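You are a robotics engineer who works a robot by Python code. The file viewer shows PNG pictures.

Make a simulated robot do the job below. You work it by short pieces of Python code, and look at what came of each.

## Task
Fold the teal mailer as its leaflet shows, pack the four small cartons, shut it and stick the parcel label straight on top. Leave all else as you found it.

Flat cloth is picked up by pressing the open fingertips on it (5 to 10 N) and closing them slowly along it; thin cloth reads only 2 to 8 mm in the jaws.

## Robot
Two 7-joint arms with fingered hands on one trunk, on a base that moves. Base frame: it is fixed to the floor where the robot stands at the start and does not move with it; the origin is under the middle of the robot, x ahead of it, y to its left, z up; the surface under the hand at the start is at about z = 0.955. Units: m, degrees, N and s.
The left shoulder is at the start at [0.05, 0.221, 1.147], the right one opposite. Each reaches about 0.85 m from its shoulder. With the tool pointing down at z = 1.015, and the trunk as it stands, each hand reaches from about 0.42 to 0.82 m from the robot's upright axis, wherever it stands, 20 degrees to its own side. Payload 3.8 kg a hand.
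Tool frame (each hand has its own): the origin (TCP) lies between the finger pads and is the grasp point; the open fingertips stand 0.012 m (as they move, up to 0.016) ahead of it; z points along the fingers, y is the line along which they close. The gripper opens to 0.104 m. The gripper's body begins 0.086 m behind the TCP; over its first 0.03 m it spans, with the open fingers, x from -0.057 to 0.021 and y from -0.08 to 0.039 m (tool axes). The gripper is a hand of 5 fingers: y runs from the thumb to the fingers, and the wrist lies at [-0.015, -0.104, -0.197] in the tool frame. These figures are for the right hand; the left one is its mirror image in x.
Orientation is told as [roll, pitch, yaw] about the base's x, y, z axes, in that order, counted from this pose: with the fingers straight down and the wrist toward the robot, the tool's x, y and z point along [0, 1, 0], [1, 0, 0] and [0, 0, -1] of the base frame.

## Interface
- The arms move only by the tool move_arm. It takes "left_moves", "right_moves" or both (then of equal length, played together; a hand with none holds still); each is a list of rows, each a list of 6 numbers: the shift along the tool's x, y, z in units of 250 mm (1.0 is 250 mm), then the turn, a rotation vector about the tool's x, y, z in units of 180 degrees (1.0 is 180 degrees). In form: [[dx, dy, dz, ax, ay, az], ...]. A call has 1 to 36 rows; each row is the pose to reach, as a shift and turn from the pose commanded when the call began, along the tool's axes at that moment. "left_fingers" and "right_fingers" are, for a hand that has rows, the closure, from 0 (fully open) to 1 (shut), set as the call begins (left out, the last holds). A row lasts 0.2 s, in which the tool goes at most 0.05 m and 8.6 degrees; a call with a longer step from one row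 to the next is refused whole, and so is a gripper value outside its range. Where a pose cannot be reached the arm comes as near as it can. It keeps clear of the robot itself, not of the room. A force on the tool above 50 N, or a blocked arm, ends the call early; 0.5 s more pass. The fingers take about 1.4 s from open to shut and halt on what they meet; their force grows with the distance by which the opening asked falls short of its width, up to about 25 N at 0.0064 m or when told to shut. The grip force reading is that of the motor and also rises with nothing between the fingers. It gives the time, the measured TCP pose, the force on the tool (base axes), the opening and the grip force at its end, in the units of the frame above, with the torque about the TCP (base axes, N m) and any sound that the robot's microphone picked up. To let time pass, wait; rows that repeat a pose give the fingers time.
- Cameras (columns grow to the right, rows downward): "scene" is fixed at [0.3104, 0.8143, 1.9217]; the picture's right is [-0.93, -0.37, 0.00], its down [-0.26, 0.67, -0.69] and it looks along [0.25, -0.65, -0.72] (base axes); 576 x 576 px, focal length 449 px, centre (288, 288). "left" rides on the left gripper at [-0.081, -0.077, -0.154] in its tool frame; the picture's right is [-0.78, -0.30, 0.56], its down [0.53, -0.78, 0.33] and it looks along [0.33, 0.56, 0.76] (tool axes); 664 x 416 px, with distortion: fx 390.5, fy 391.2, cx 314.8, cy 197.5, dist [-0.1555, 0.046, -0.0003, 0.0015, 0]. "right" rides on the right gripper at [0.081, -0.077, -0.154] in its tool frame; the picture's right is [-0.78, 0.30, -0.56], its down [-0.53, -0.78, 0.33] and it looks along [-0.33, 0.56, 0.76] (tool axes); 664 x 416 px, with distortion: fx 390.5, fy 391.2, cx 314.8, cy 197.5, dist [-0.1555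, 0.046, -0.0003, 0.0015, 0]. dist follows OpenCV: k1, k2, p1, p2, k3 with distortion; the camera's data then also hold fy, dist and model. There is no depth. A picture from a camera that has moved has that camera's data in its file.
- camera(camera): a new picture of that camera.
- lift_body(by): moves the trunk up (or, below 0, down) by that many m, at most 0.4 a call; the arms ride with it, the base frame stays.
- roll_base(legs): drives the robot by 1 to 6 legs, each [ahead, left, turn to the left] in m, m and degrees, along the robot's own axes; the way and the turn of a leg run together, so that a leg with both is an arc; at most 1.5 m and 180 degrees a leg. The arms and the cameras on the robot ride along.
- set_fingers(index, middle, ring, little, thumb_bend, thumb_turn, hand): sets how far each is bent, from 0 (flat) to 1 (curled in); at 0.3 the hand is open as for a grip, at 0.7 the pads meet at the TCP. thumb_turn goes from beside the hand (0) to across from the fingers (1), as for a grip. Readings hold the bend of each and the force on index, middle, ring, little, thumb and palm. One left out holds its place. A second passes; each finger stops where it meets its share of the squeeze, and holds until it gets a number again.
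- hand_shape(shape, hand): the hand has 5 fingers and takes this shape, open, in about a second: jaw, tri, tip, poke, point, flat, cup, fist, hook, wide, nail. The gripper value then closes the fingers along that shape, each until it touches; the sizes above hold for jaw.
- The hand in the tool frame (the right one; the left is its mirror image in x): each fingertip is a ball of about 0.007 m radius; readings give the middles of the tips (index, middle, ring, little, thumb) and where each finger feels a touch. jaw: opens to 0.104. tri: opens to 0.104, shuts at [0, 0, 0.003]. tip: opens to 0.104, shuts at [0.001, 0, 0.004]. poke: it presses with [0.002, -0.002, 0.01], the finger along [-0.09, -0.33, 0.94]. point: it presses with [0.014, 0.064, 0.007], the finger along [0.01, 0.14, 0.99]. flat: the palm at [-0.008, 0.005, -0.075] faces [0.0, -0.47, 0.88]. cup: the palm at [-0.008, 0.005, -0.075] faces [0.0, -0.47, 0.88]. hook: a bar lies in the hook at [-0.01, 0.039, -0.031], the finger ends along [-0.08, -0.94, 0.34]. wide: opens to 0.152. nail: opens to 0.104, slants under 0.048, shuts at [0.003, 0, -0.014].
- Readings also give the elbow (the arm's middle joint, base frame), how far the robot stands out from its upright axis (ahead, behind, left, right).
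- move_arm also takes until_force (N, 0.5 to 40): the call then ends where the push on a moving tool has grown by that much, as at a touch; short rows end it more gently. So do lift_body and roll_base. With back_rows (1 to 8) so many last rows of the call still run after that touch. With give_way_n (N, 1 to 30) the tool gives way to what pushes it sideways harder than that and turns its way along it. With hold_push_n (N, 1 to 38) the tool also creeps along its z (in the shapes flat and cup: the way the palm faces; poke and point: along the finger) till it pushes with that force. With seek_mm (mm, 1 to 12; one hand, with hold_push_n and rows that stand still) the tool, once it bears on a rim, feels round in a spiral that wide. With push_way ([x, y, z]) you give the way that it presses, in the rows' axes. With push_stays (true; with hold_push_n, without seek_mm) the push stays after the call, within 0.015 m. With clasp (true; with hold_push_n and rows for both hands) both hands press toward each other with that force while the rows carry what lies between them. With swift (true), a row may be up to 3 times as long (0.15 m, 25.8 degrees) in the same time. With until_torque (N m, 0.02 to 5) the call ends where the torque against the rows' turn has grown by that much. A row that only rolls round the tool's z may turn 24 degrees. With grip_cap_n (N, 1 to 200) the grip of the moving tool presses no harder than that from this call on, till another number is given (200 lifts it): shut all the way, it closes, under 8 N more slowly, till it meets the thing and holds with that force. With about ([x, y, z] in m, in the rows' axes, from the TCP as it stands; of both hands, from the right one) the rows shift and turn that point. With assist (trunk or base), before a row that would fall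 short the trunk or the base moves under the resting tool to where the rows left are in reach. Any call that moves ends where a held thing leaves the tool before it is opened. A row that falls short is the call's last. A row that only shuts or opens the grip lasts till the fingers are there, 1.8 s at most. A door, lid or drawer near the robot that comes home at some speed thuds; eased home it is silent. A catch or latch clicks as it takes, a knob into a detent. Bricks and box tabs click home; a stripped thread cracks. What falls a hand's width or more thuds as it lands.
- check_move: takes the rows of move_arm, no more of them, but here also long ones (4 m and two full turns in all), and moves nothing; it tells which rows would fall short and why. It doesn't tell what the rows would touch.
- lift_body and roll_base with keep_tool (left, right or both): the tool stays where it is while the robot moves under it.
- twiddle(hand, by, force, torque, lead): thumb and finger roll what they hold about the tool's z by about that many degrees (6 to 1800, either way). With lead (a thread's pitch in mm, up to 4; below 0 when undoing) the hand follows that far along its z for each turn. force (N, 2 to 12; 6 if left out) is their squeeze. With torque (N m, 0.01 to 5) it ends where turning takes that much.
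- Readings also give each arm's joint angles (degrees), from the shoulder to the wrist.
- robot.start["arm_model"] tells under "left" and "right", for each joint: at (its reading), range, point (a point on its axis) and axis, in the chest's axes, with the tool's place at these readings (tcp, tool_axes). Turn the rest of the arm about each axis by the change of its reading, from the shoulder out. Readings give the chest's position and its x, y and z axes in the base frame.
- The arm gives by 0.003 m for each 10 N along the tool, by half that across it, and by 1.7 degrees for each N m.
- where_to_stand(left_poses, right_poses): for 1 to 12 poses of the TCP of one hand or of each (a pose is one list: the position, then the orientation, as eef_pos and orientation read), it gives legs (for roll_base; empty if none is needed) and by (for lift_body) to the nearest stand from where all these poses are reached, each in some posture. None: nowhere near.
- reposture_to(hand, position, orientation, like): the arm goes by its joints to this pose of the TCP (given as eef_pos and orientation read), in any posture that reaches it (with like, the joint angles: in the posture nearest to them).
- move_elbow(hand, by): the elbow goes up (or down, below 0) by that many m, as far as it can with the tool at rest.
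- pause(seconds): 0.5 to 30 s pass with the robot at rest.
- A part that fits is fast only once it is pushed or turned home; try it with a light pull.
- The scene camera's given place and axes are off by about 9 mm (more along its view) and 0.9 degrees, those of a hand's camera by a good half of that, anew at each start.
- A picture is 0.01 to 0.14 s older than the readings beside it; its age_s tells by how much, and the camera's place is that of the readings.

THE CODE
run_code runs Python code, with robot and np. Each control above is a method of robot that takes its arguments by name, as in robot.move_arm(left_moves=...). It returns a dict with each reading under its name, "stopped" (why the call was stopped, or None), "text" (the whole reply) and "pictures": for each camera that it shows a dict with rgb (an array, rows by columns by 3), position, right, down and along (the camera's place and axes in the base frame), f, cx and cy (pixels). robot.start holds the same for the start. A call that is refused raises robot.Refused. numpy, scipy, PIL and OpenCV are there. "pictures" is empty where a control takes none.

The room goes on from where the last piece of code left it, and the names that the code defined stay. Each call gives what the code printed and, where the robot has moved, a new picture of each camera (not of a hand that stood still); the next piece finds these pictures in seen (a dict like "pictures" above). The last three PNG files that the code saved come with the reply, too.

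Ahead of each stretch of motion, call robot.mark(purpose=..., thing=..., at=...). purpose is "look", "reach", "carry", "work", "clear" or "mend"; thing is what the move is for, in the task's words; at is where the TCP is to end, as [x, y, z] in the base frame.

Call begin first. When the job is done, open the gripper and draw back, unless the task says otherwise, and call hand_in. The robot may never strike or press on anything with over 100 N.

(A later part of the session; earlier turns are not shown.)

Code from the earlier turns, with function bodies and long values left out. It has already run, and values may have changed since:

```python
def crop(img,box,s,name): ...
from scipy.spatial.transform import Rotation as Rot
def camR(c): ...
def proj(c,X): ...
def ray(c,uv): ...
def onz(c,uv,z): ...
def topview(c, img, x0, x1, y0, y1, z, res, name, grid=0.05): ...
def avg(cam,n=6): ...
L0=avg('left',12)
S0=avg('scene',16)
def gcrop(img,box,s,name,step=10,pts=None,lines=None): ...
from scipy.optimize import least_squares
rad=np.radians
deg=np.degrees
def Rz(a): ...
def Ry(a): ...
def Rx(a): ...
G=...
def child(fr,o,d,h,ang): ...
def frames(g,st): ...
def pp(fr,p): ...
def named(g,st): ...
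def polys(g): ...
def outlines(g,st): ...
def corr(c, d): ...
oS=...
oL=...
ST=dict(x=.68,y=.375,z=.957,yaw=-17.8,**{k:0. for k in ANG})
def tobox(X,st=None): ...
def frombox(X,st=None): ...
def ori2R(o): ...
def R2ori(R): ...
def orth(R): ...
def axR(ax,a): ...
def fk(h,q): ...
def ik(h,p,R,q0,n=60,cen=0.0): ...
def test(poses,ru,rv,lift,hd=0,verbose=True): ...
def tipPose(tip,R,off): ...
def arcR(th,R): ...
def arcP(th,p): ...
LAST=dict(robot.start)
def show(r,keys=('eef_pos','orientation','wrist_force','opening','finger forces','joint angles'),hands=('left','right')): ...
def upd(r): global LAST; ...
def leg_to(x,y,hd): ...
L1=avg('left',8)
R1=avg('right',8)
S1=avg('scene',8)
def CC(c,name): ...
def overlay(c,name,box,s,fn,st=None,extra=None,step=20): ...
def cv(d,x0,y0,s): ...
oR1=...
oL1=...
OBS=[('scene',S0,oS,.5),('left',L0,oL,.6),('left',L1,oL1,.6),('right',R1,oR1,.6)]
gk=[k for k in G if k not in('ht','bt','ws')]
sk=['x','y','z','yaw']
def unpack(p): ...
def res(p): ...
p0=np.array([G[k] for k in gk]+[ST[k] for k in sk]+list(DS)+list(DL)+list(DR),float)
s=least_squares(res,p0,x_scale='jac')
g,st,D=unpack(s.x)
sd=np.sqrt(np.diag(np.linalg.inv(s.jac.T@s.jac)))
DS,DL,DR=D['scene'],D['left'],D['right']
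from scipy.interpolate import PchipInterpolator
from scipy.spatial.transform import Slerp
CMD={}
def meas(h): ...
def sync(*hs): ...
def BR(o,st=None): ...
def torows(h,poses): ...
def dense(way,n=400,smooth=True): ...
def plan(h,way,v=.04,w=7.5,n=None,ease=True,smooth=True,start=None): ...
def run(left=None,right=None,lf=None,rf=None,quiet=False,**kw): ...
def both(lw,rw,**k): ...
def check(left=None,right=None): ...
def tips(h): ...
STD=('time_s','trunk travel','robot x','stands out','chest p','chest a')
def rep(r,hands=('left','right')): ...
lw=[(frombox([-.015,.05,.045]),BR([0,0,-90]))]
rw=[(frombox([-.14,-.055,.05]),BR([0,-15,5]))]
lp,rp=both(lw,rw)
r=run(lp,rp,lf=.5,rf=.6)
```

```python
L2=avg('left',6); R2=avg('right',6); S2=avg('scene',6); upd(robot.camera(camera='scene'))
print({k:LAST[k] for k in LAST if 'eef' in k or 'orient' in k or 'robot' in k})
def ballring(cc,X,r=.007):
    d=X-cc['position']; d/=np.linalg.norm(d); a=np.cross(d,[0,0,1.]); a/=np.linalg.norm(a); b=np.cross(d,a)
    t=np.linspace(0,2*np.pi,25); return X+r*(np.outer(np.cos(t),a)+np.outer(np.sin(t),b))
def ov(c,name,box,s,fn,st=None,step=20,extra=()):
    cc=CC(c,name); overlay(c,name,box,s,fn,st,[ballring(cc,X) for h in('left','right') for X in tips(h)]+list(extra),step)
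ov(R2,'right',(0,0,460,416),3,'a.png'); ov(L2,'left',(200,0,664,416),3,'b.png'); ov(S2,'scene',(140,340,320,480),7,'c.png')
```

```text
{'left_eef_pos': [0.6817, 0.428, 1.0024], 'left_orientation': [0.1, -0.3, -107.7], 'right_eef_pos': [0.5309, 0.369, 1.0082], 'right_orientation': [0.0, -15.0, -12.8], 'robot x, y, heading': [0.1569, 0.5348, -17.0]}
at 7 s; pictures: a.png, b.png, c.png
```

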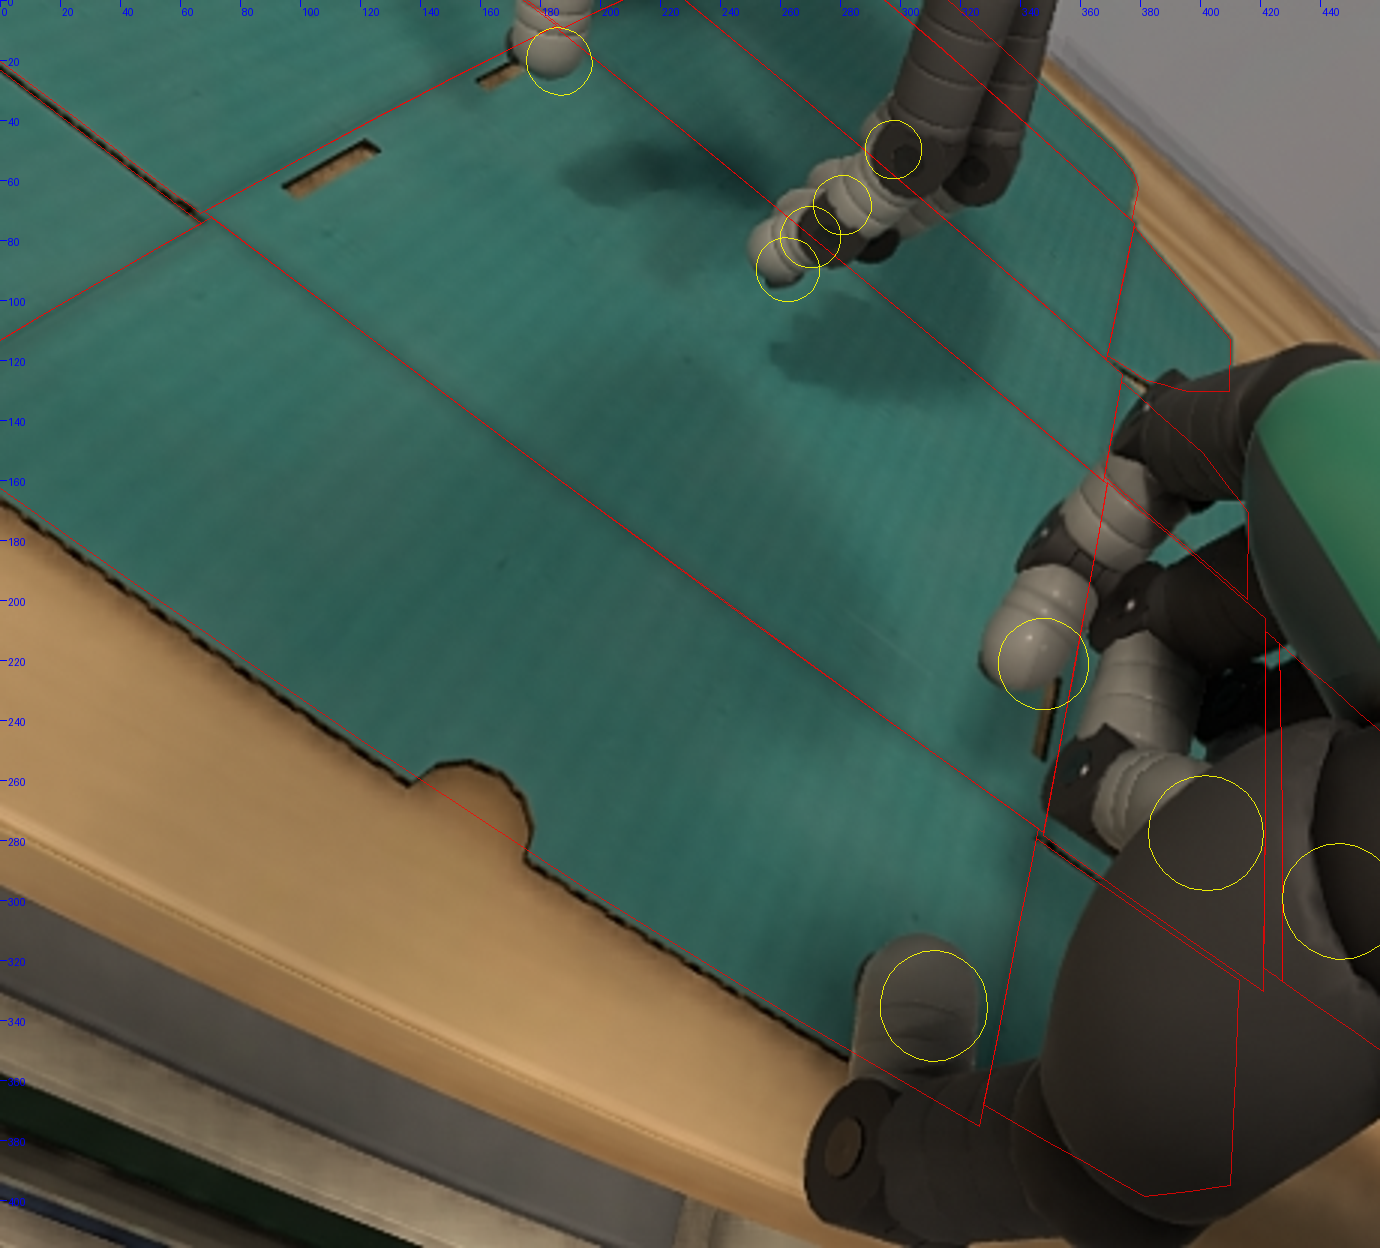

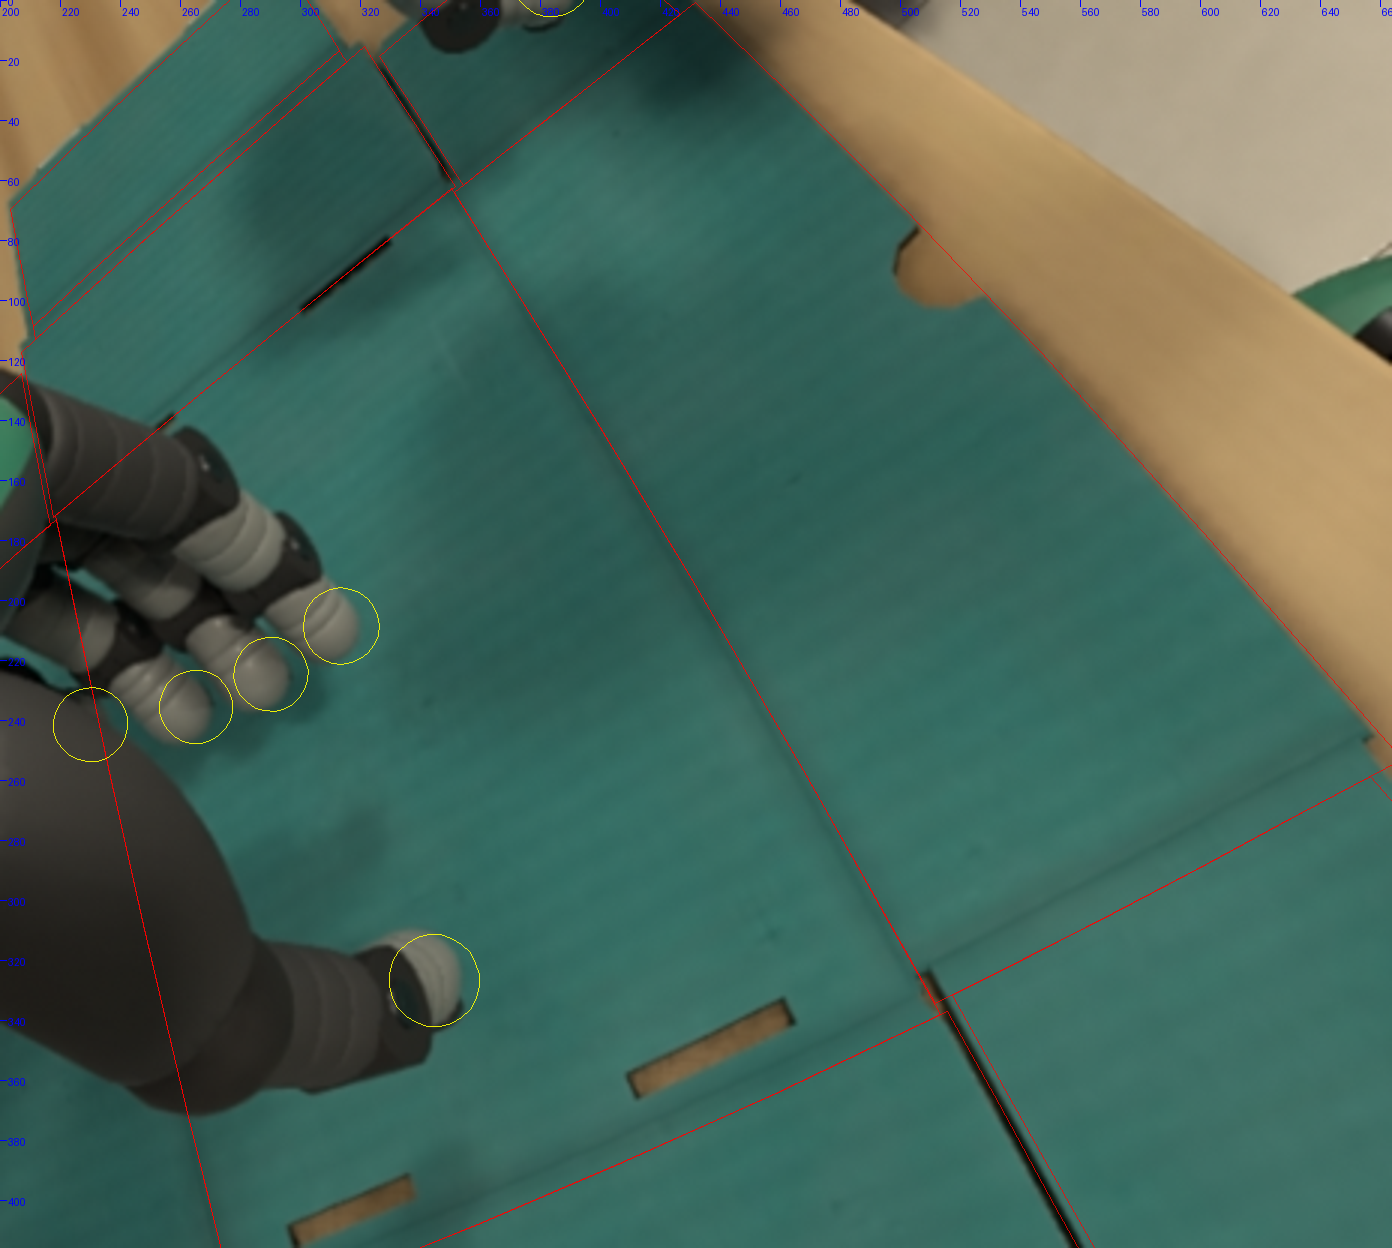

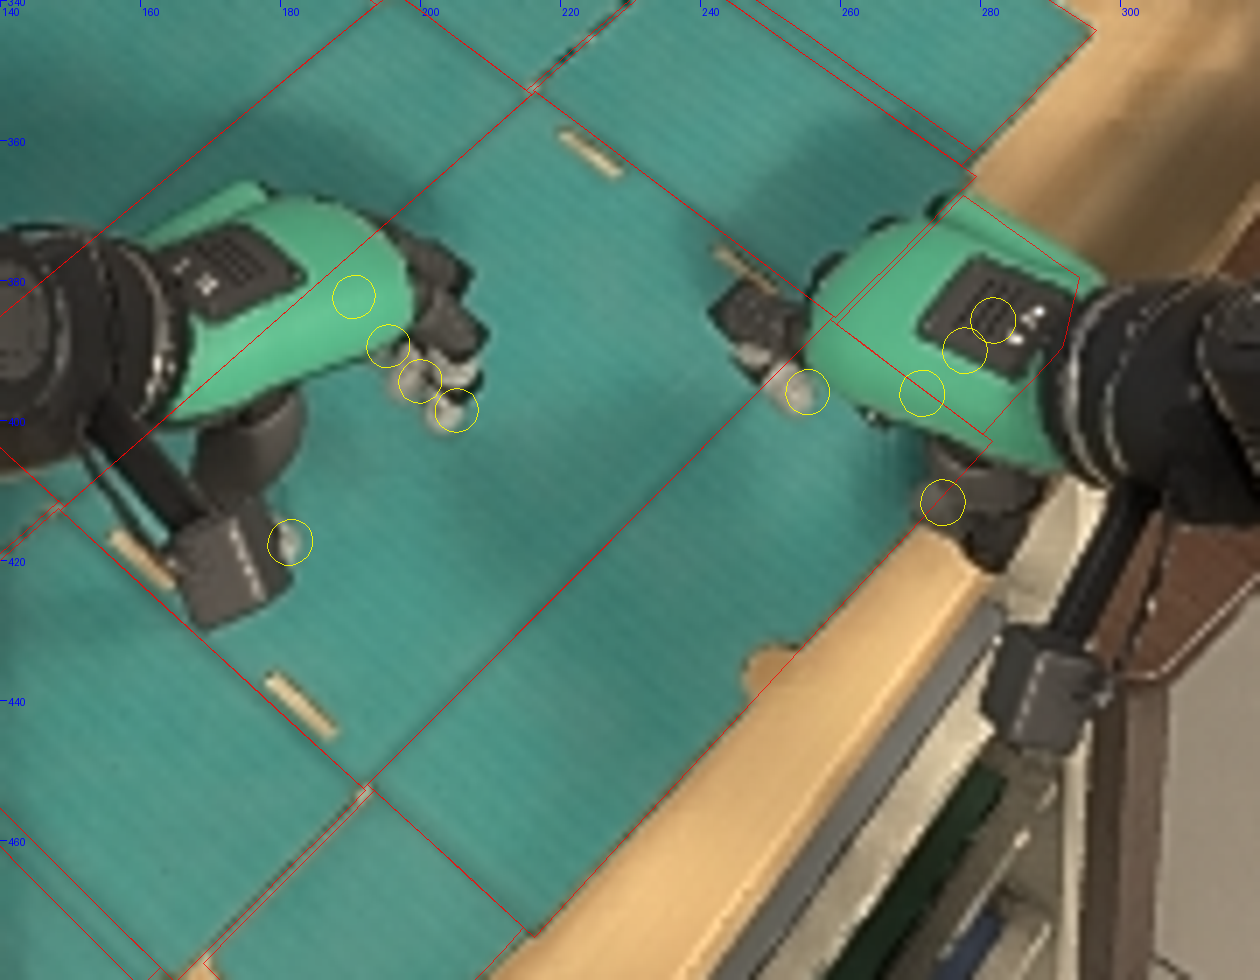

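```python
G['rn']=.0125
_named=named
def named(g,st):
    N=_named(g,st); f=frames(g,st)
    N['nL']=pp(f['F'],(g['hf'],g['rn'])); N['nR']=pp(f['F'],(g['hf'],-g['rn'])); return N
FIX={}
for h in('left','right'):
    for i,X in enumerate(tips(h)): FIX['%s%d_2'%(h[0],i)]=X
oR2=cv(dict(slotFL=(331,169),slotFR=(1048,720),nL=(411,784),nR=(526,855)),0,0,3)
oL2=cv(dict(slotFL=(711,1048),slotBL=(352,1212),slotFR=(345,275),nR=(918,226),nL=(990,294),topFL=(1371,735),innBR=(10,203)),200,0,3)
tR2=cv(dict(l4_2=(552,45),l0_2=(778,256),r0_2=(1022,647),r4_2=(917,991)),0,0,3)
tL2=cv(dict(l0_2=(324,624),l1_2=(255,676),l2_2=(177,709),l4_2=(415,975)),200,0,3)
tS2=cv(dict(l0_2=(443,413),r0_2=(793,391)),140,340,7)
OBS=[('scene',S0,oS,.5),('left',L0,oL,.6),('left',L1,oL1,.6),('right',R1,oR1,.6),('right',R2,{**oR2,**tR2},1.),('left',L2,{**oL2,**tL2},1.),('scene',S2,tS2,.6)]
gk=[k for k in G if k not in('ht','bt','ws')]; sk=['x','y','z','yaw']; NV=4
def unpack(p):
    g=dict(G); g.update(zip(gk,p[:len(gk)])); st=dict(ST); st.update(zip(sk,p[len(gk):len(gk)+len(sk)])); return g,st,dict(scene=p[-18:-12],left=p[-12:-6],right=p[-6:]),p[-18-6*NV:-18].reshape(NV,6)
def res(p,pr=False):
    g,st,D,V=unpack(p); N=named(g,st); N.update(FIX); r=[]
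    for i,(n,c,o,sg) in enumerate(OBS):
        d=D[n]+(V[i-1] if 1<=i<=3 else 0)
        e=(proj(corr(c,d),[N[k] for k in o])-np.array(list(o.values())))
        if pr and i>3: print(n,dict(zip(o,e.round(1).tolist())))
        r+=list((e/sg).ravel())
    r+=list(D['scene'][:3]/.006)+list(D['scene'][3:]/.55)
    for n in('left','right'): r+=list(D[n][:3]/.0035)+list(D[n][3:]/.33)
    r+=list((V[:,:3]/.002).ravel())+list((V[:,3:]/.2).ravel())
    r+=[(st['z']-.9565)/.003]
    return np.array(r)
p0=np.array([G[k] for k in gk]+[ST[k] for k in sk]+[0]*6*NV+list(DS)+list(DL)+list(DR),float)
s=least_squares(res,p0,x_scale='jac'); g,st,D,V=unpack(s.x); res(s.x,True)
print('rms',np.sqrt(np.mean(s.fun**2)),{k:round(float(v),4) for k,v in g.items()},{k:round(st[k],4) for k in sk},{k:v.round(4) for k,v in D.items()},V.round(4))
G.update(g); ST.update(st); DS,DL,DR=D['scene'],D['left'],D['right']
cc=CC(R2,'right'); p,R=meas('right')
def ontoolx(cc,uv,x,h='right'):
    p,R=meas(h); o=R.T@(cc['position']-p); d=R.T@ray(cc,uv)[0]; return o+d*(x-o[0])/d[0]
for n,uv,x in (('thumb IP',(843/3,1147/3),.011),('idx DIP',(1045/3,535/3),.009),('idx PIP',(1143/3,408/3),.012),('thumb tip',(917/3,991/3),.002)):
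    print(n,ontoolx(cc,uv,x).round(4))
cc=CC(L2,'left')
for n,uv,x in (('L thumb IP',(200+405/3,1000/3),-.009),('idx DIP',(200+295/3,545/3),-.013),('idx PIP',(200+205/3,465/3),-.016)):
    print(n,ontoolx(cc,uv,x,'left').round(4))
```

```text
right {'slotFL': [-0.0, -0.1], 'slotFR': [-1.0, -0.8], 'nL': [0.4, -0.3], 'nR': [-0.0, 1.0], 'l4_2': [-0.6, 0.8], 'l0_2': [0.2, 0.2], 'r0_2': [2.1, 0.2], 'r4_2': [-1.1, -0.9]}
left {'slotFL': [0.5, 0.2], 'slotBL': [0.2, -0.3], 'slotFR': [0.4, -0.1], 'nR': [-0.0, -0.1], 'nL': [-1.7, 0.8], 'topFL': [0.6, -0.3], 'innBR': [-1.0, -0.9], 'l0_2': [0.1, 0.6], 'l1_2': [-0.1, -0.9], 'l2_2': [1.1, -1.1], 'l4_2': [-0.6, 1.3]}
scene {'l0_2': [0.2, -0.1], 'r0_2': [0.5, 0.5]}
rms 0.7386586244494705 {'a': 0.0742, 'b': 0.11, 'hf': 0.0743, 'hb': 0.075, 'be': 0.1083, 'el': 0.069, 'ec1': 0.0566, 'ec2': 0.0437, 'eh': 0.0696, 'ho': 0.0764, 'ws': 0.0075, 'hi': 0.0713, 'ai': 0.0682, 'ao': 0.0752, 'll': 0.1435, 'bl': 0.0997, 'dh': 0.0655, 'd1': 0.1142, 'd2': 0.0627, 'su': 0.0392, 'sv': 0.1043, 'ht': 0.066, 'bt': 0.098, 'rn': 0.0109} {'x': np.float64(0.6784), 'y': np.float64(0.3774), 'z': np.float64(0.9573), 'yaw': np.float64(-17.9482)} {'scene': array([ 0.0025,  0.0013, -0.0041, -0.5849,  0.599 , -0.4539]), 'left': array([ 0.0028,  0.0032, -0.0068,  0.4102, -0.4777,  0.4515]), 'right': array([0.0037, 0.0005, 0.0115, 0.0296, 0.0431, 0.0102])} [[-0.0002  0.0011 -0.0007  0.0177 -0.0817  0.0529]
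 [ 0.0007  0.      0.0002  0.0014  0.0347  0.1617]
 [-0.001   0.0006  0.0003  0.0269 -0.0068  0.1183]
 [ 0.      0.     -0.     -0.     -0.      0.    ]]
thumb IP [ 0.011  -0.0514 -0.027 ]
idx DIP [ 0.009   0.0402 -0.0233]
idx PIP [ 0.012   0.0514 -0.045 ]
thumb tip [ 0.002  -0.0284 -0.0159]
L thumb IP [-0.009  -0.0423 -0.0193]
idx DIP [-0.013   0.0405 -0.0105]
idx PIP [-0.016   0.0421 -0.0376]
at 7 s; pictures: none, as the robot has not moved
```

```python
def camat(h,p,R):
    c0=L2 if h=='left' else R2; p2,R2_=CAMREF[h]
    c=dict(c0); M=R@R2_.T
    c['position']=p+M@(c0['position']-p2)
    for k in('right','down','along'): c[k]=M@c0[k]
    return CC(c,h)
CAMREF={h:meas(h) for h in('left','right')}
sync()
def at_tip(h,i,X,o,off=None):
    R=BR(o) if np.ndim(o)==1 else o
    off=np.array(LAST[h+'_fingertips'][i]) if off is None else np.array(off)
    return (frombox(X)-R@off,R)
for yaw in(-90,-100):
    print(yaw,proj(camat('left',frombox([-.015,.05,.0115]),BR([0,0,yaw])),[frombox([-.155,-.05,.005]),frombox([-.075,-.05,.07])]).round())
lw=[(frombox([-.012,.052,.0155]),BR([0,0,-95]))]
rw=[at_tip('right',4,[-.1585,-.05,.0125],[0,-8,3])]
lp,rp=both(lw,rw,v=.02); print(len(lp)); t=check(lp,rp)
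if 'every row' in t:
    robot.mark(purpose='reach',thing='teal mailer',at=[float(v) for v in lw[-1][0]])
    r=run(lp,rp)
    robot.mark(purpose='work',thing='teal mailer: hold its floor down',at=[float(v) for v in frombox([-.012,.052,.011])])
    r=run(left=[CMD['left']]*4,hold_push_n=9,push_stays=True)
```

```text
-90 [[456.  -8.]
 [280.   6.]]
-100 [[410.  -5.]
 [250.  22.]]
4
check: every row is in reach
left fingertips at the last pose, as now bent (base frame): [[0.666, 0.405, 0.97], [0.681, 0.398, 0.971], [0.696, 0.391, 0.974], [0.709, 0.384, 0.986], [0.697, 0.463, 0.971]]
right fingertips at the last pose, as now bent (base frame): [[0.566, 0.365, 0.977], [0.528, 0.365, 1.005], [0.52, 0.35, 1.013], [0.515, 0.34, 1.019], [0.511, 0.38, 0.97]]
t 9.4 stopped: None ["left joints allow a turn about the tool's z of: [70.0, -230.0]", "right joints allow a turn about the tool's z of: [280.0, -60.0]"]
  left box [-0.0108  0.0536  0.0161] ori [  0.1   0.4 -95.3] err [1.2 1.6 0.6] F [-0.2  0.8 -0.3] ff [0.0, 0.1, 0.0, 0.0, 0.0, 0.0] open 0.0513 q [75.8, 27.8, -51.5, 79.9, 93.5, -89.2, -50.1]
     idx [-0.0195  0.021   0.0114] mid [-0.0028  0.0198  0.0123] thumb [-0.0074  0.0866  0.0135]
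  right box [-0.1288 -0.0517  0.0002] ori [ 0.1 -8.2  2.9] err [-0.  -1.4 -1.6] F [ 0.5 -0.7  0. ] ff [0.0, 0.0, 0.1, 0.1, 0.0, 0.0] open 0.0415 q [82.2, 41.6, -77.9, 138.0, -142.9, 98.2, -95.3]
     idx [-0.1038 -0.0494  0.0186] mid [-0.1387 -0.061   0.0463] thumb [-0.1586 -0.0514  0.0108]
t 10.4 stopped: None ['left_mean force: [0.26, -0.35, 5.14]', 'left_still pressing with: 9', 'left_touch: [[-0.0099, 0.0353, 0.0117], -, -, -, [-0.0045, -0.0378, 0.011]]', 'right_mean force: [0.33, 0.07, 0.04]', "left joints allow a turn about the tool's z of: [70.0, -230.0]"]
  left box [-0.0114  0.0537  0.0128] ori [  0.   -0.3 -95.4] err [0. 0. 0.] F [-0.2 -0.3  9.8] ff [7.3, 0.0, 0.1, 0.1, 2.4, 0.1] open 0.0514 q [75.0, 27.9, -51.3, 80.0, 93.5, -88.6, -50.6]
     idx [-0.0201  0.0211  0.0085] mid [-0.0035  0.0199  0.0094] thumb [-0.0087  0.0866  0.0098]
at 10 s; pictures: scene, right, left
```

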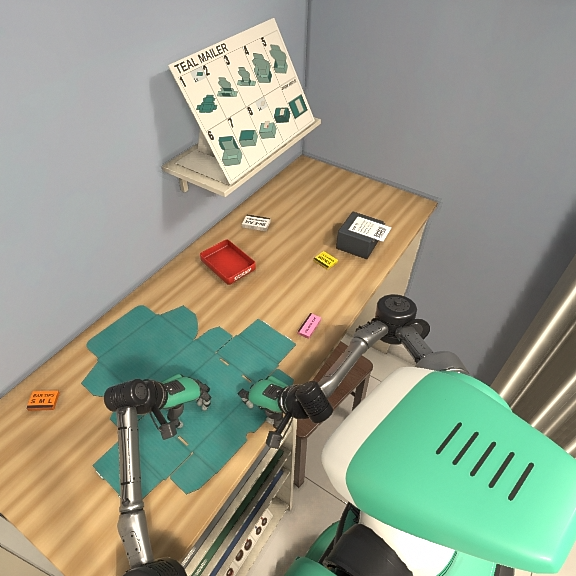

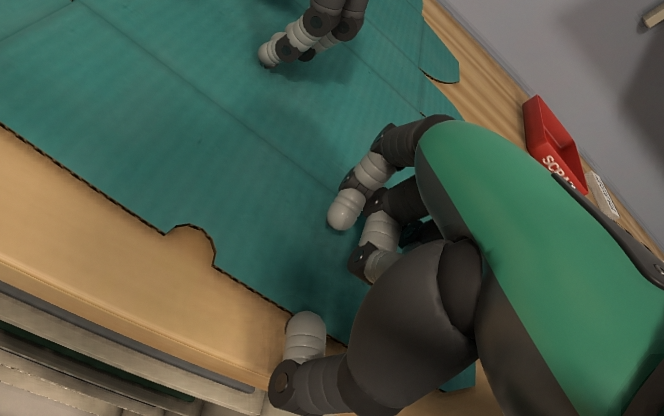

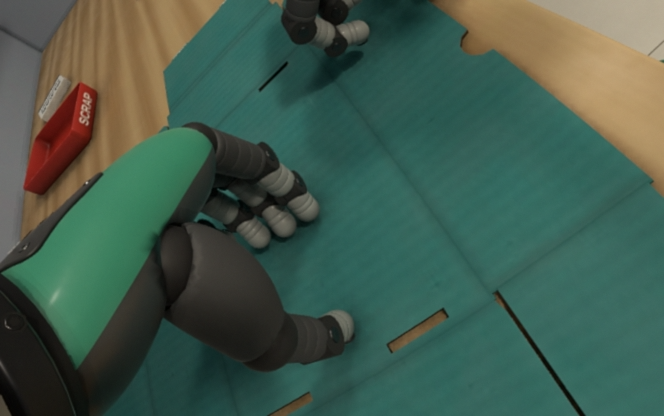

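```python
robot.mark(purpose='reach',thing='teal mailer: front wall',at=[float(v) for v in CMD['right'][0]-[0,0,.003]])
r=run(right=[CMD['right']]*3,hold_push_n=2,push_way=[float(v) for v in CMD['right'][1].T@[0,0,-1]])
print(r['right_fingertips'])
L3=avg('left',6); R3=avg('right',6)
gcrop(L3['rgb'],(270,0,400,80),9,'a.png',10); ov(R3,'right',(200,260,380,416),6,'b.png')
```

```text
t 11.6 stopped: None ['left_mean force: [-0.76, -0.07, 9.61]', 'left_still pressing with: 9', 'left_touch: [[-0.009, 0.035, 0.0121], -, -, -, [-0.0047, -0.0383, 0.0121]]', 'right_mean force: [-0.02, 0.1, -0.16]', "right joints allow a turn about the tool's z of: [280.0, -60.0]"]
  right box [-0.1276 -0.0521 -0.0004] ori [ 0.1 -8.3  2.9] err [0. 0. 0.] F [1.  0.4 0. ] ff [0.1, 0.0, 0.0, 0.0, 0.1, 0.1] open 0.0415 q [82.0, 41.7, -78.3, 137.8, -143.4, 97.9, -95.3]
     idx [-0.1027 -0.0498  0.018 ] mid [-0.1376 -0.0614  0.0457] thumb [-0.1574 -0.0517  0.0101]
[[0.001, 0.0274, -0.0146], [-0.0087, -0.0037, -0.0471], [-0.0253, -0.0065, -0.0549], [-0.0355, -0.0081, -0.0629], [0.0019, -0.0279, -0.0147]]
at 12 s; pictures: scene, a.png, b.png
```

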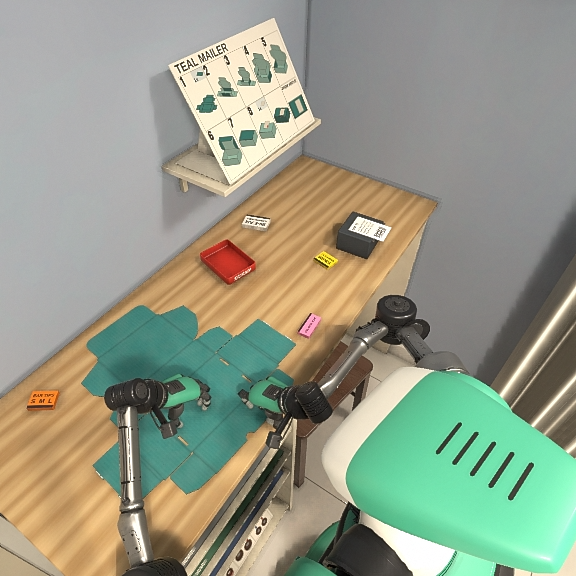

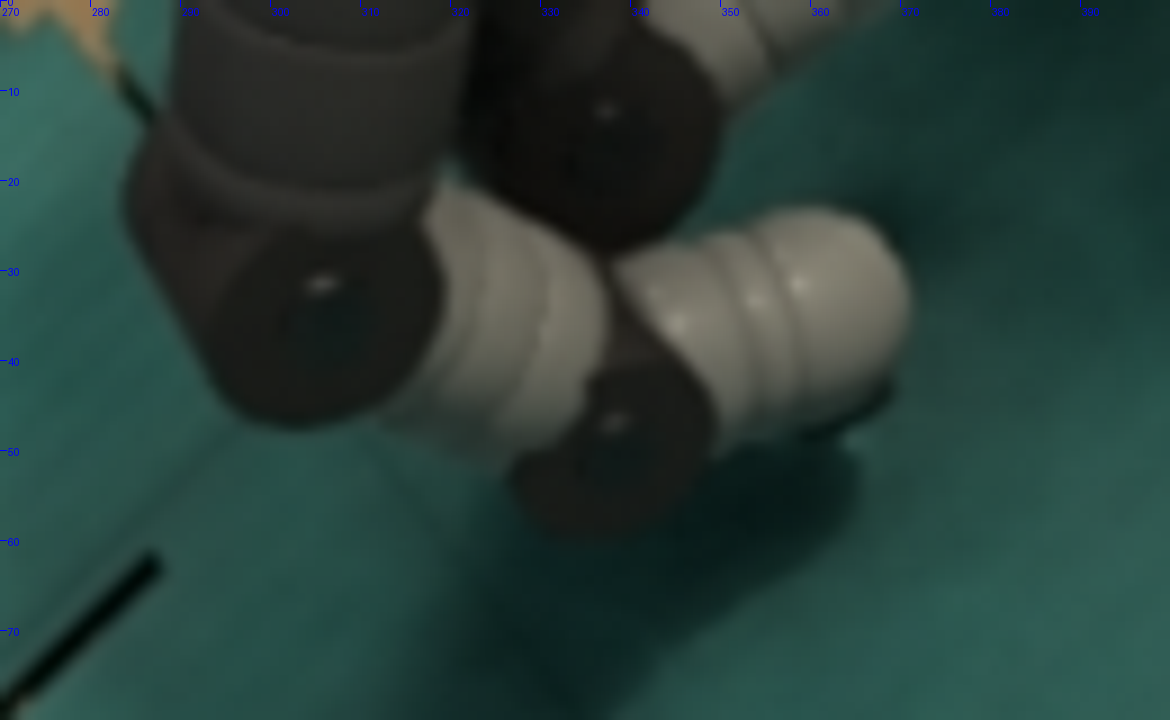

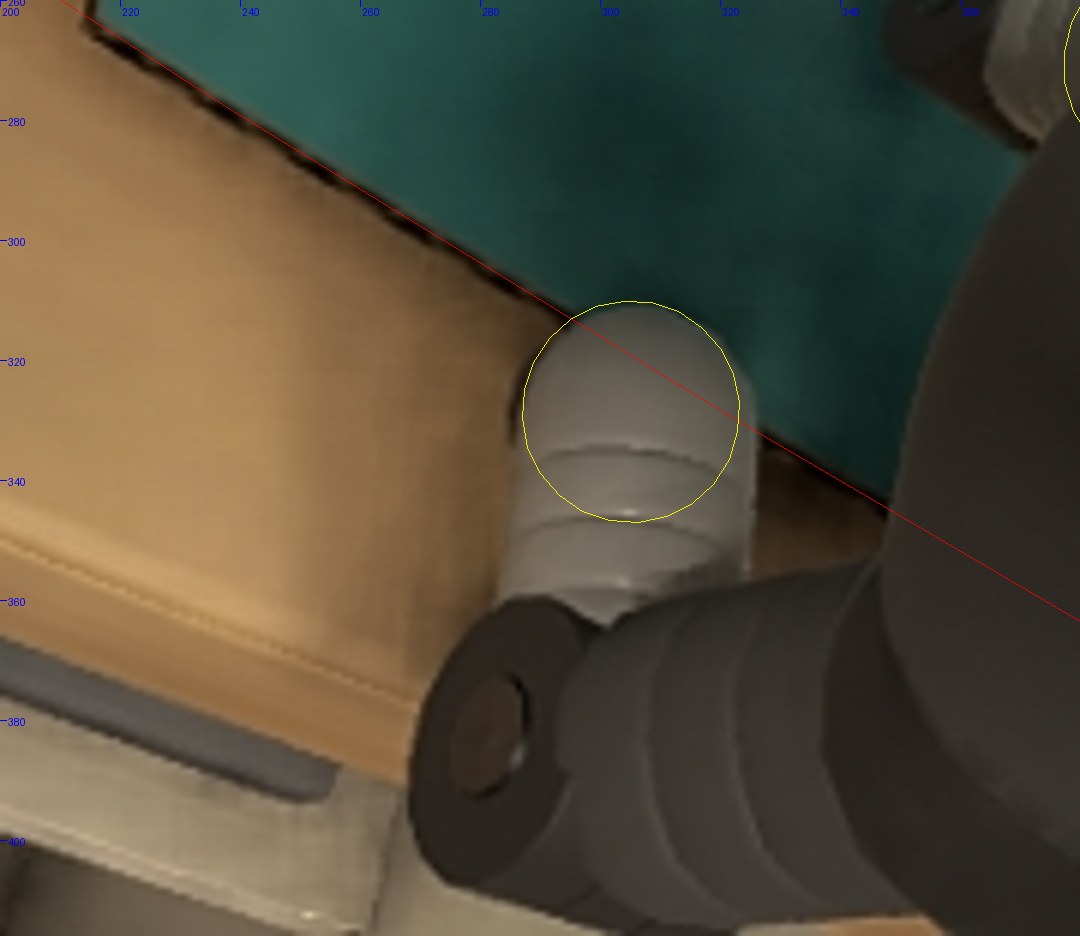

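```python
way=[at_tip('right',4,[-.157,-.052,.009],[0,-4.5,2]),at_tip('right',4,[-.157,-.052,.0035],[0,-4.5,2])]
rp=[way[0]]+plan('right',way[1:],v=.0014,ease=False,start=way[0])
r=run(right=rp,until_force=2); print(r['right_fingertips'])
```

```text
t 13.1 stopped: stopped in row 5 (right hand): the force on the tool changed by as much as was asked; the commanded pose now lies on the row's line, as far along as the tool got ['left_still pressing with: 9', 'left_touch: [[-0.0104, 0.0342, 0.0114], -, -, -, [-0.0033, -0.0392, 0.0116]]', "right joints allow a turn about the tool's z of: [280.0, -60.0]", "stopped in row 5 (right hand): the force on the tool changed by as much as was asked; the commanded pose now lies on the row's line, as far along as the tool got"]
  right box [-0.1287 -0.0516 -0.0077] ori [-0.1 -4.3  2. ] err [0. 0. 0.] F [-0.3  1.   0.5] ff [0.2, 0.0, 0.0, 0.0, 0.1, 0.1] open 0.0418 q [81.7, 40.9, -77.3, 135.5, -139.1, 98.5, -95.7]
     idx [-0.1026 -0.0496  0.0089] mid [-0.1356 -0.0605  0.039 ] thumb [-0.1583 -0.0517  0.0052]
[[0.001, 0.0274, -0.0146], [-0.0087, -0.0037, -0.0471], [-0.0253, -0.0065, -0.0549], [-0.0355, -0.0081, -0.0629], [0.0009, -0.0285, -0.0151]]
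at 13 s; pictures: scene, right
```

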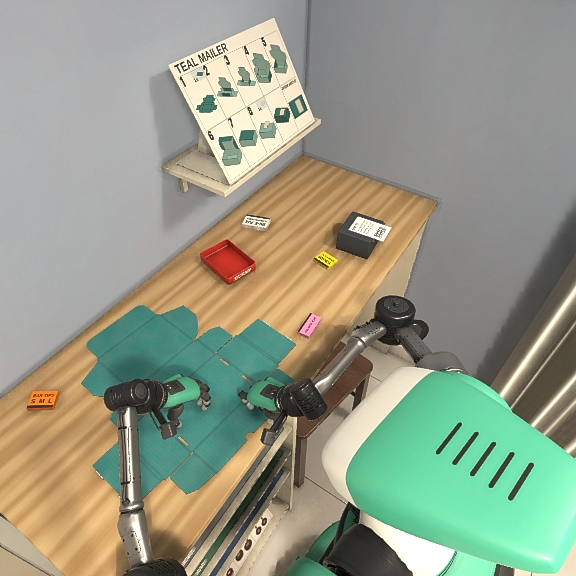

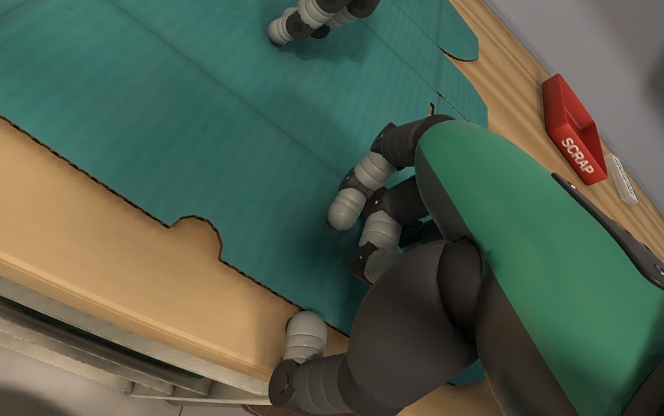

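```python
way=[at_tip('right',4,[-.1500,-.0517,.0045],[0,-6,2])]
rp=plan('right',way,n=5,ease=False); rp+=[rp[-1]]*2
robot.mark(purpose='work',thing='teal mailer: front wall',at=[float(v) for v in way[-1][0]])
r=run(right=rp,hold_push_n=2,push_way=[float(v) for v in CMD['right'][1].T@[0,0,-1]]); print(r['right_fingertips'])
R3=avg('right',6); ov(R3,'right',(140,190,400,416),4.5,'b.png')
```

```text
t 15.0 stopped: None ['left_mean force: [0.52, -0.12, 8.7]', 'left_still pressing with: 9', 'left_touch: [[-0.0087, 0.0355, 0.0124], [0.0072, 0.0321, 0.0118], -, -, [-0.0042, -0.037, 0.0121]]', 'right_mean force: [-4.93, 0.0, 3.16]', 'right_touch: [-, -, -, -, [-0.0019, -0.0256, -0.0059]]', "right joints allow a turn about the tool's z of: [280.0, -60.0]"]
  right box [-0.1229 -0.053  -0.0055] ori [ 0.  -5.9  2. ] err [0. 0. 0.] F [-5.1 -1.1  2.5] ff [0.1, 0.1, 0.0, 0.0, 5.1, 0.0] open 0.0419 q [81.9, 41.2, -77.7, 135.3, -140.9, 97.5, -96.0]
     idx [-0.0972 -0.051   0.0119] mid [-0.1311 -0.062   0.041 ] thumb [-0.1544 -0.0528  0.0057]
[[0.001, 0.0274, -0.0146], [-0.0087, -0.0037, -0.0471], [-0.0253, -0.0065, -0.0549], [-0.0355, -0.0081, -0.0629], [0.0013, -0.0301, -0.0144]]
at 15 s; pictures: scene, right, b.png
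```

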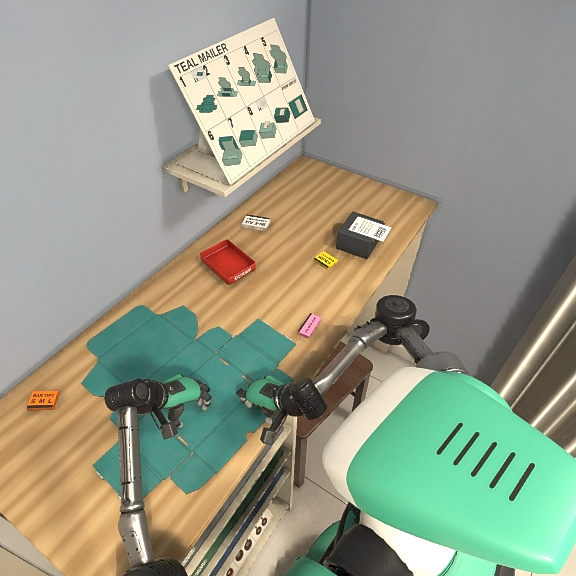

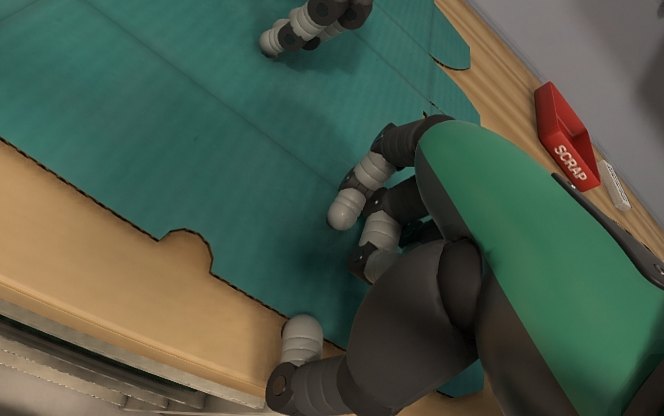

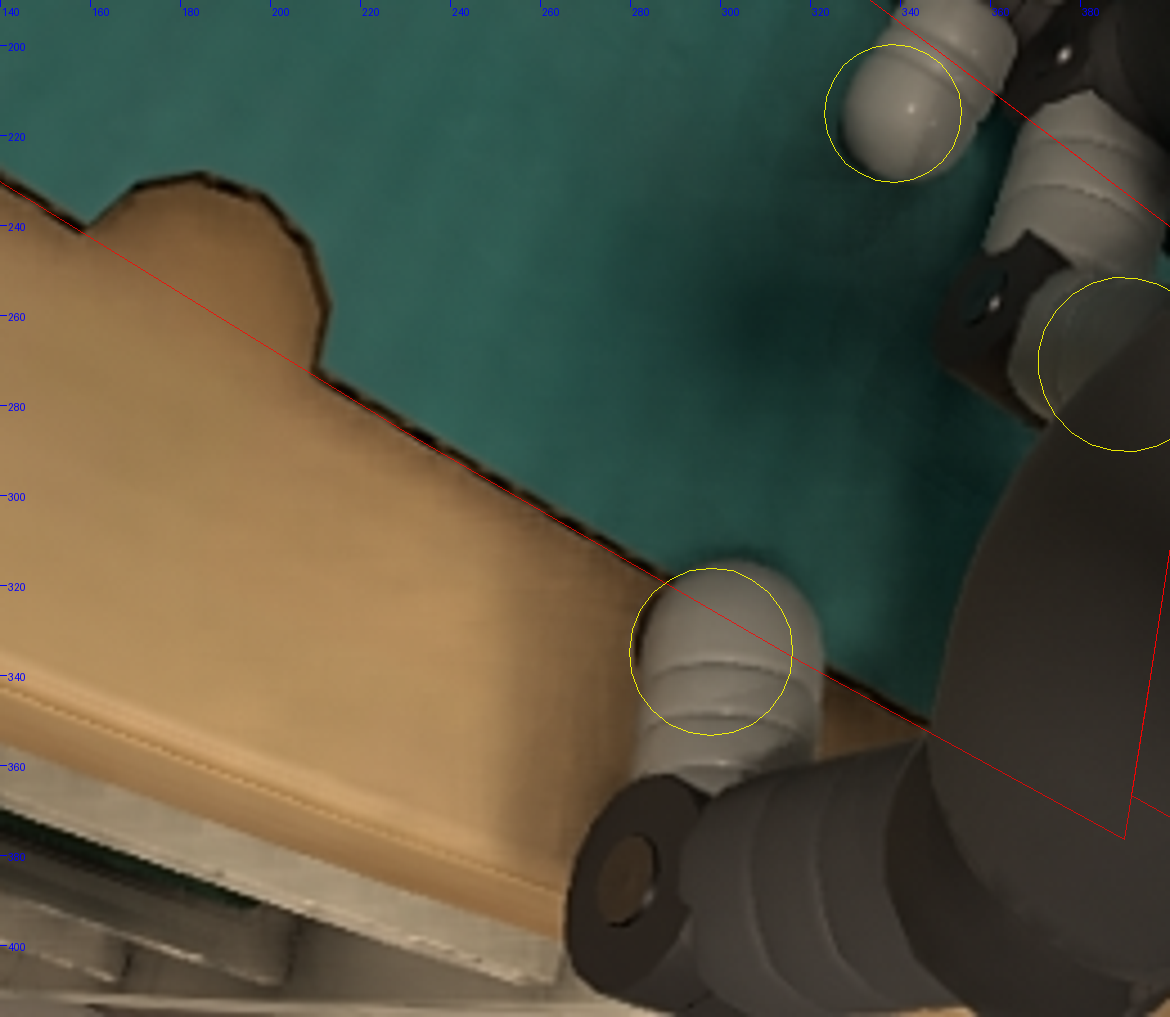

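```python
def shift(h,dbox,R=None,about=None):
    p0,R0=CMD[h]; R=R0 if R is None else R
    a=np.zeros(3) if about is None else np.array(about)
    return (p0+R0@a+Rz(ST['yaw'])@np.array(dbox)-R@a,R)
Rr=.0712
rp=[shift('right',[Rr*(1-np.cos(rad(t))),0,Rr*np.sin(rad(t))]) for t in (1.5,4,8,13,18,23,25)]
robot.mark(purpose='work',thing='teal mailer: fold the front wall up',at=[float(v) for v in rp[-1][0]])
r=run(right=rp); print(r['right_fingertips'])
L3=avg('left',4);R3=avg('right',4); ov(R3,'right',(0,100,450,416),2.5,'b.png'); ov(L3,'left',(250,0,664,330),2.5,'a.png')
```

```text
t 16.9 stopped: None ['left_still pressing with: 9', 'left_touch: [[-0.0099, 0.035, 0.0125], -, -, -, [-0.004, -0.0384, 0.0122]]', "right joints allow a turn about the tool's z of: [290.0, -60.0]"]
  right box [-0.1139 -0.0526  0.0236] ori [ 0.1 -6.1  1.9] err [ 2.3  0.4 -1. ] F [ 0.6 -0.2 -0.7] ff [0.0, 0.0, 0.0, 0.0, 0.1, 0.1] open 0.0424 q [84.9, 40.3, -74.3, 133.7, -136.2, 99.0, -97.9]
     idx [-0.0883 -0.0507  0.041 ] mid [-0.1223 -0.0616  0.07  ] thumb [-0.1443 -0.0515  0.0355]
[[0.001, 0.0274, -0.0146], [-0.0087, -0.0037, -0.0471], [-0.0253, -0.0065, -0.0549], [-0.0355, -0.0081, -0.0629], [0.0021, -0.0289, -0.015]]
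at 17 s; pictures: scene, right, b.png, a.png
```

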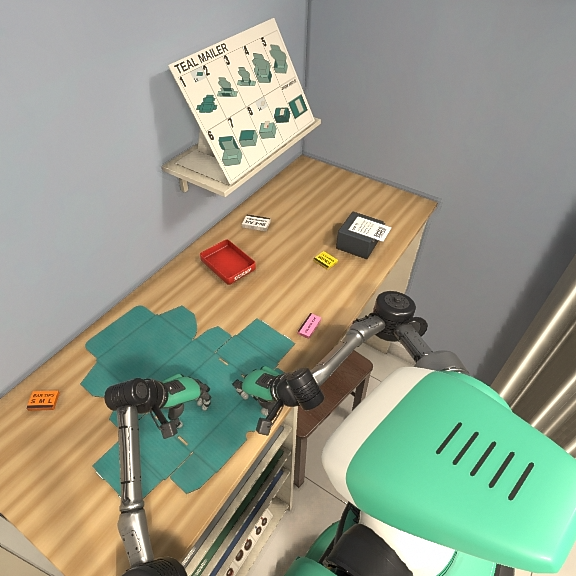

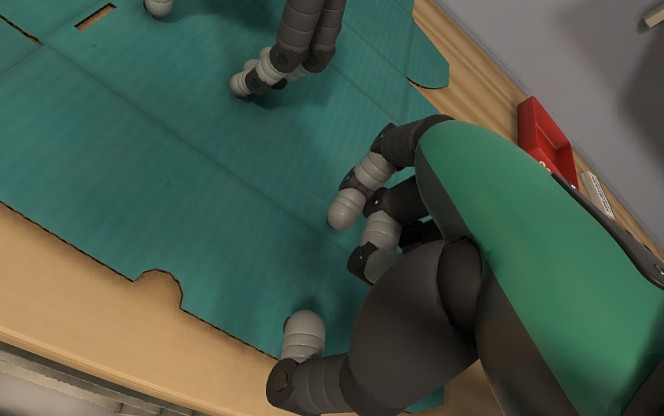

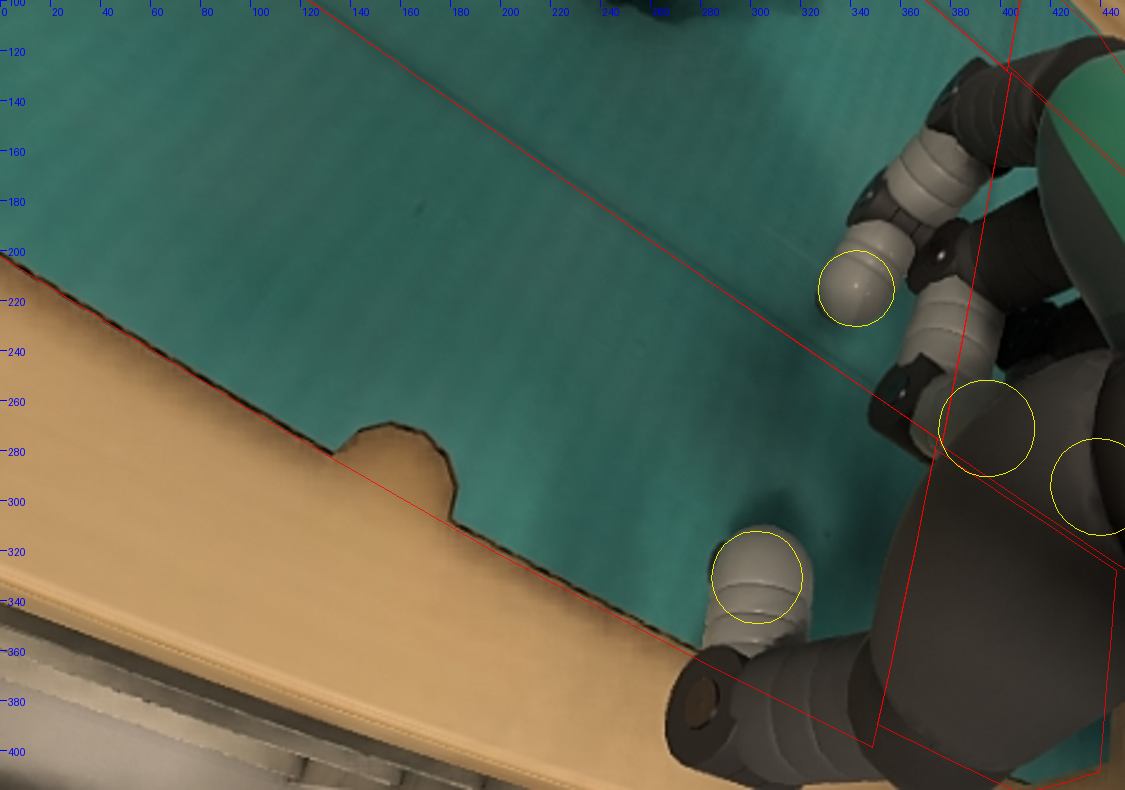

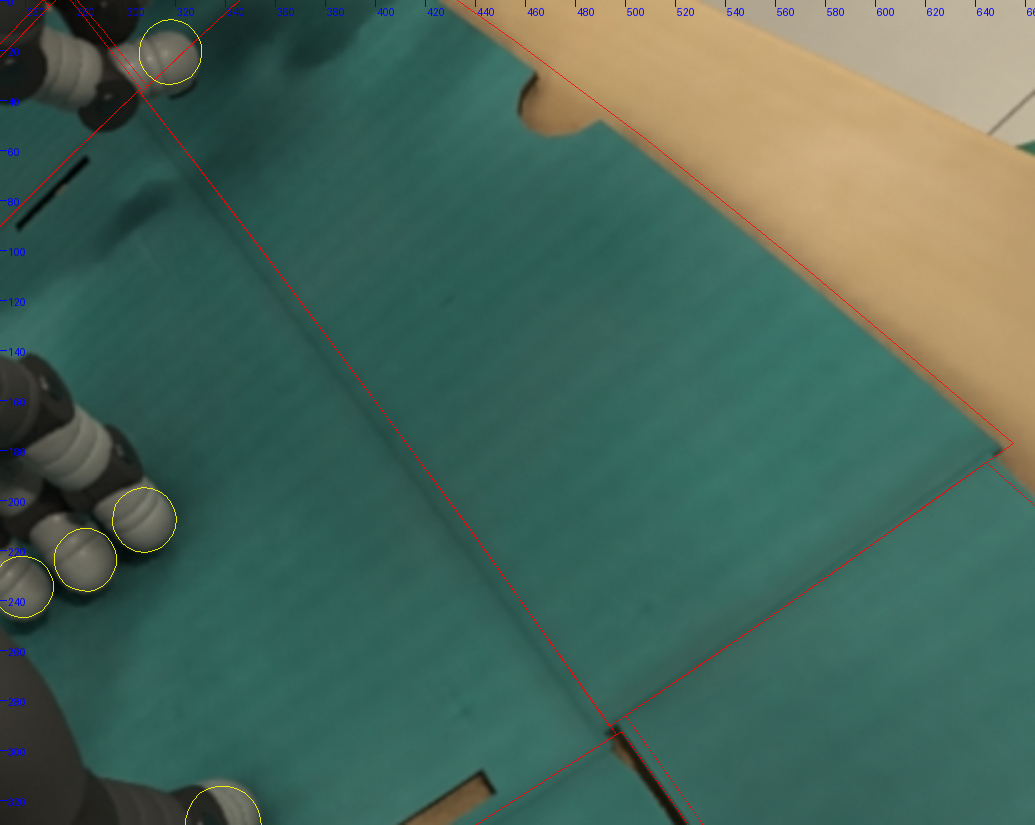

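```python
def ontool(c,h,uv,x):
    # uses the reference picture's mount, valid for any picture of that hand
    cc=CC(L2 if h=='left' else R2,h); p,R=CAMREF[h]; o=R.T@(cc['position']-p); d=R.T@ray(cc,uv)[0]; return o+d*(x-o[0])/d[0]
print('open jaw thumb IP',ontool(None,'left',(345.5,361),-.009).round(4),'tip -0.0592 0.0016')
print('open jaw idx DIP',ontool(None,'right',(331.5,163),.0135).round(4),'PIP',ontool(None,'right',(353.5,151.5),.017).round(4),'tip .0577 .0028')
gcrop(R2['rgb'],(110,235,200,305),12,'a.png',10)
gcrop(R2['rgb'],(40,35,140,85),12,'b.png',10)
cc=CC(R2,'right')
print(proj(cc,[frombox([-.1485,.02,z]) for z in(0,-.001,-.002,-.003)]).round(2))
print(proj(cc,[frombox([-.039,.1068,z]) for z in(0,-.001,-.002,-.003)]).round(2))
```

```text
open jaw thumb IP [-0.009  -0.0539 -0.0186] tip -0.0592 0.0016
open jaw idx DIP [ 0.0135  0.0536 -0.01  ] PIP [ 0.017   0.0439 -0.035 ] tip .0577 .0028
[[121.34 250.31]
 [120.76 251.22]
 [120.18 252.12]
 [119.61 253.01]]
[[107.39  53.77]
 [106.94  54.91]
 [106.48  56.04]
 [106.03  57.17]]
at 17 s; pictures: a.png, b.png
```

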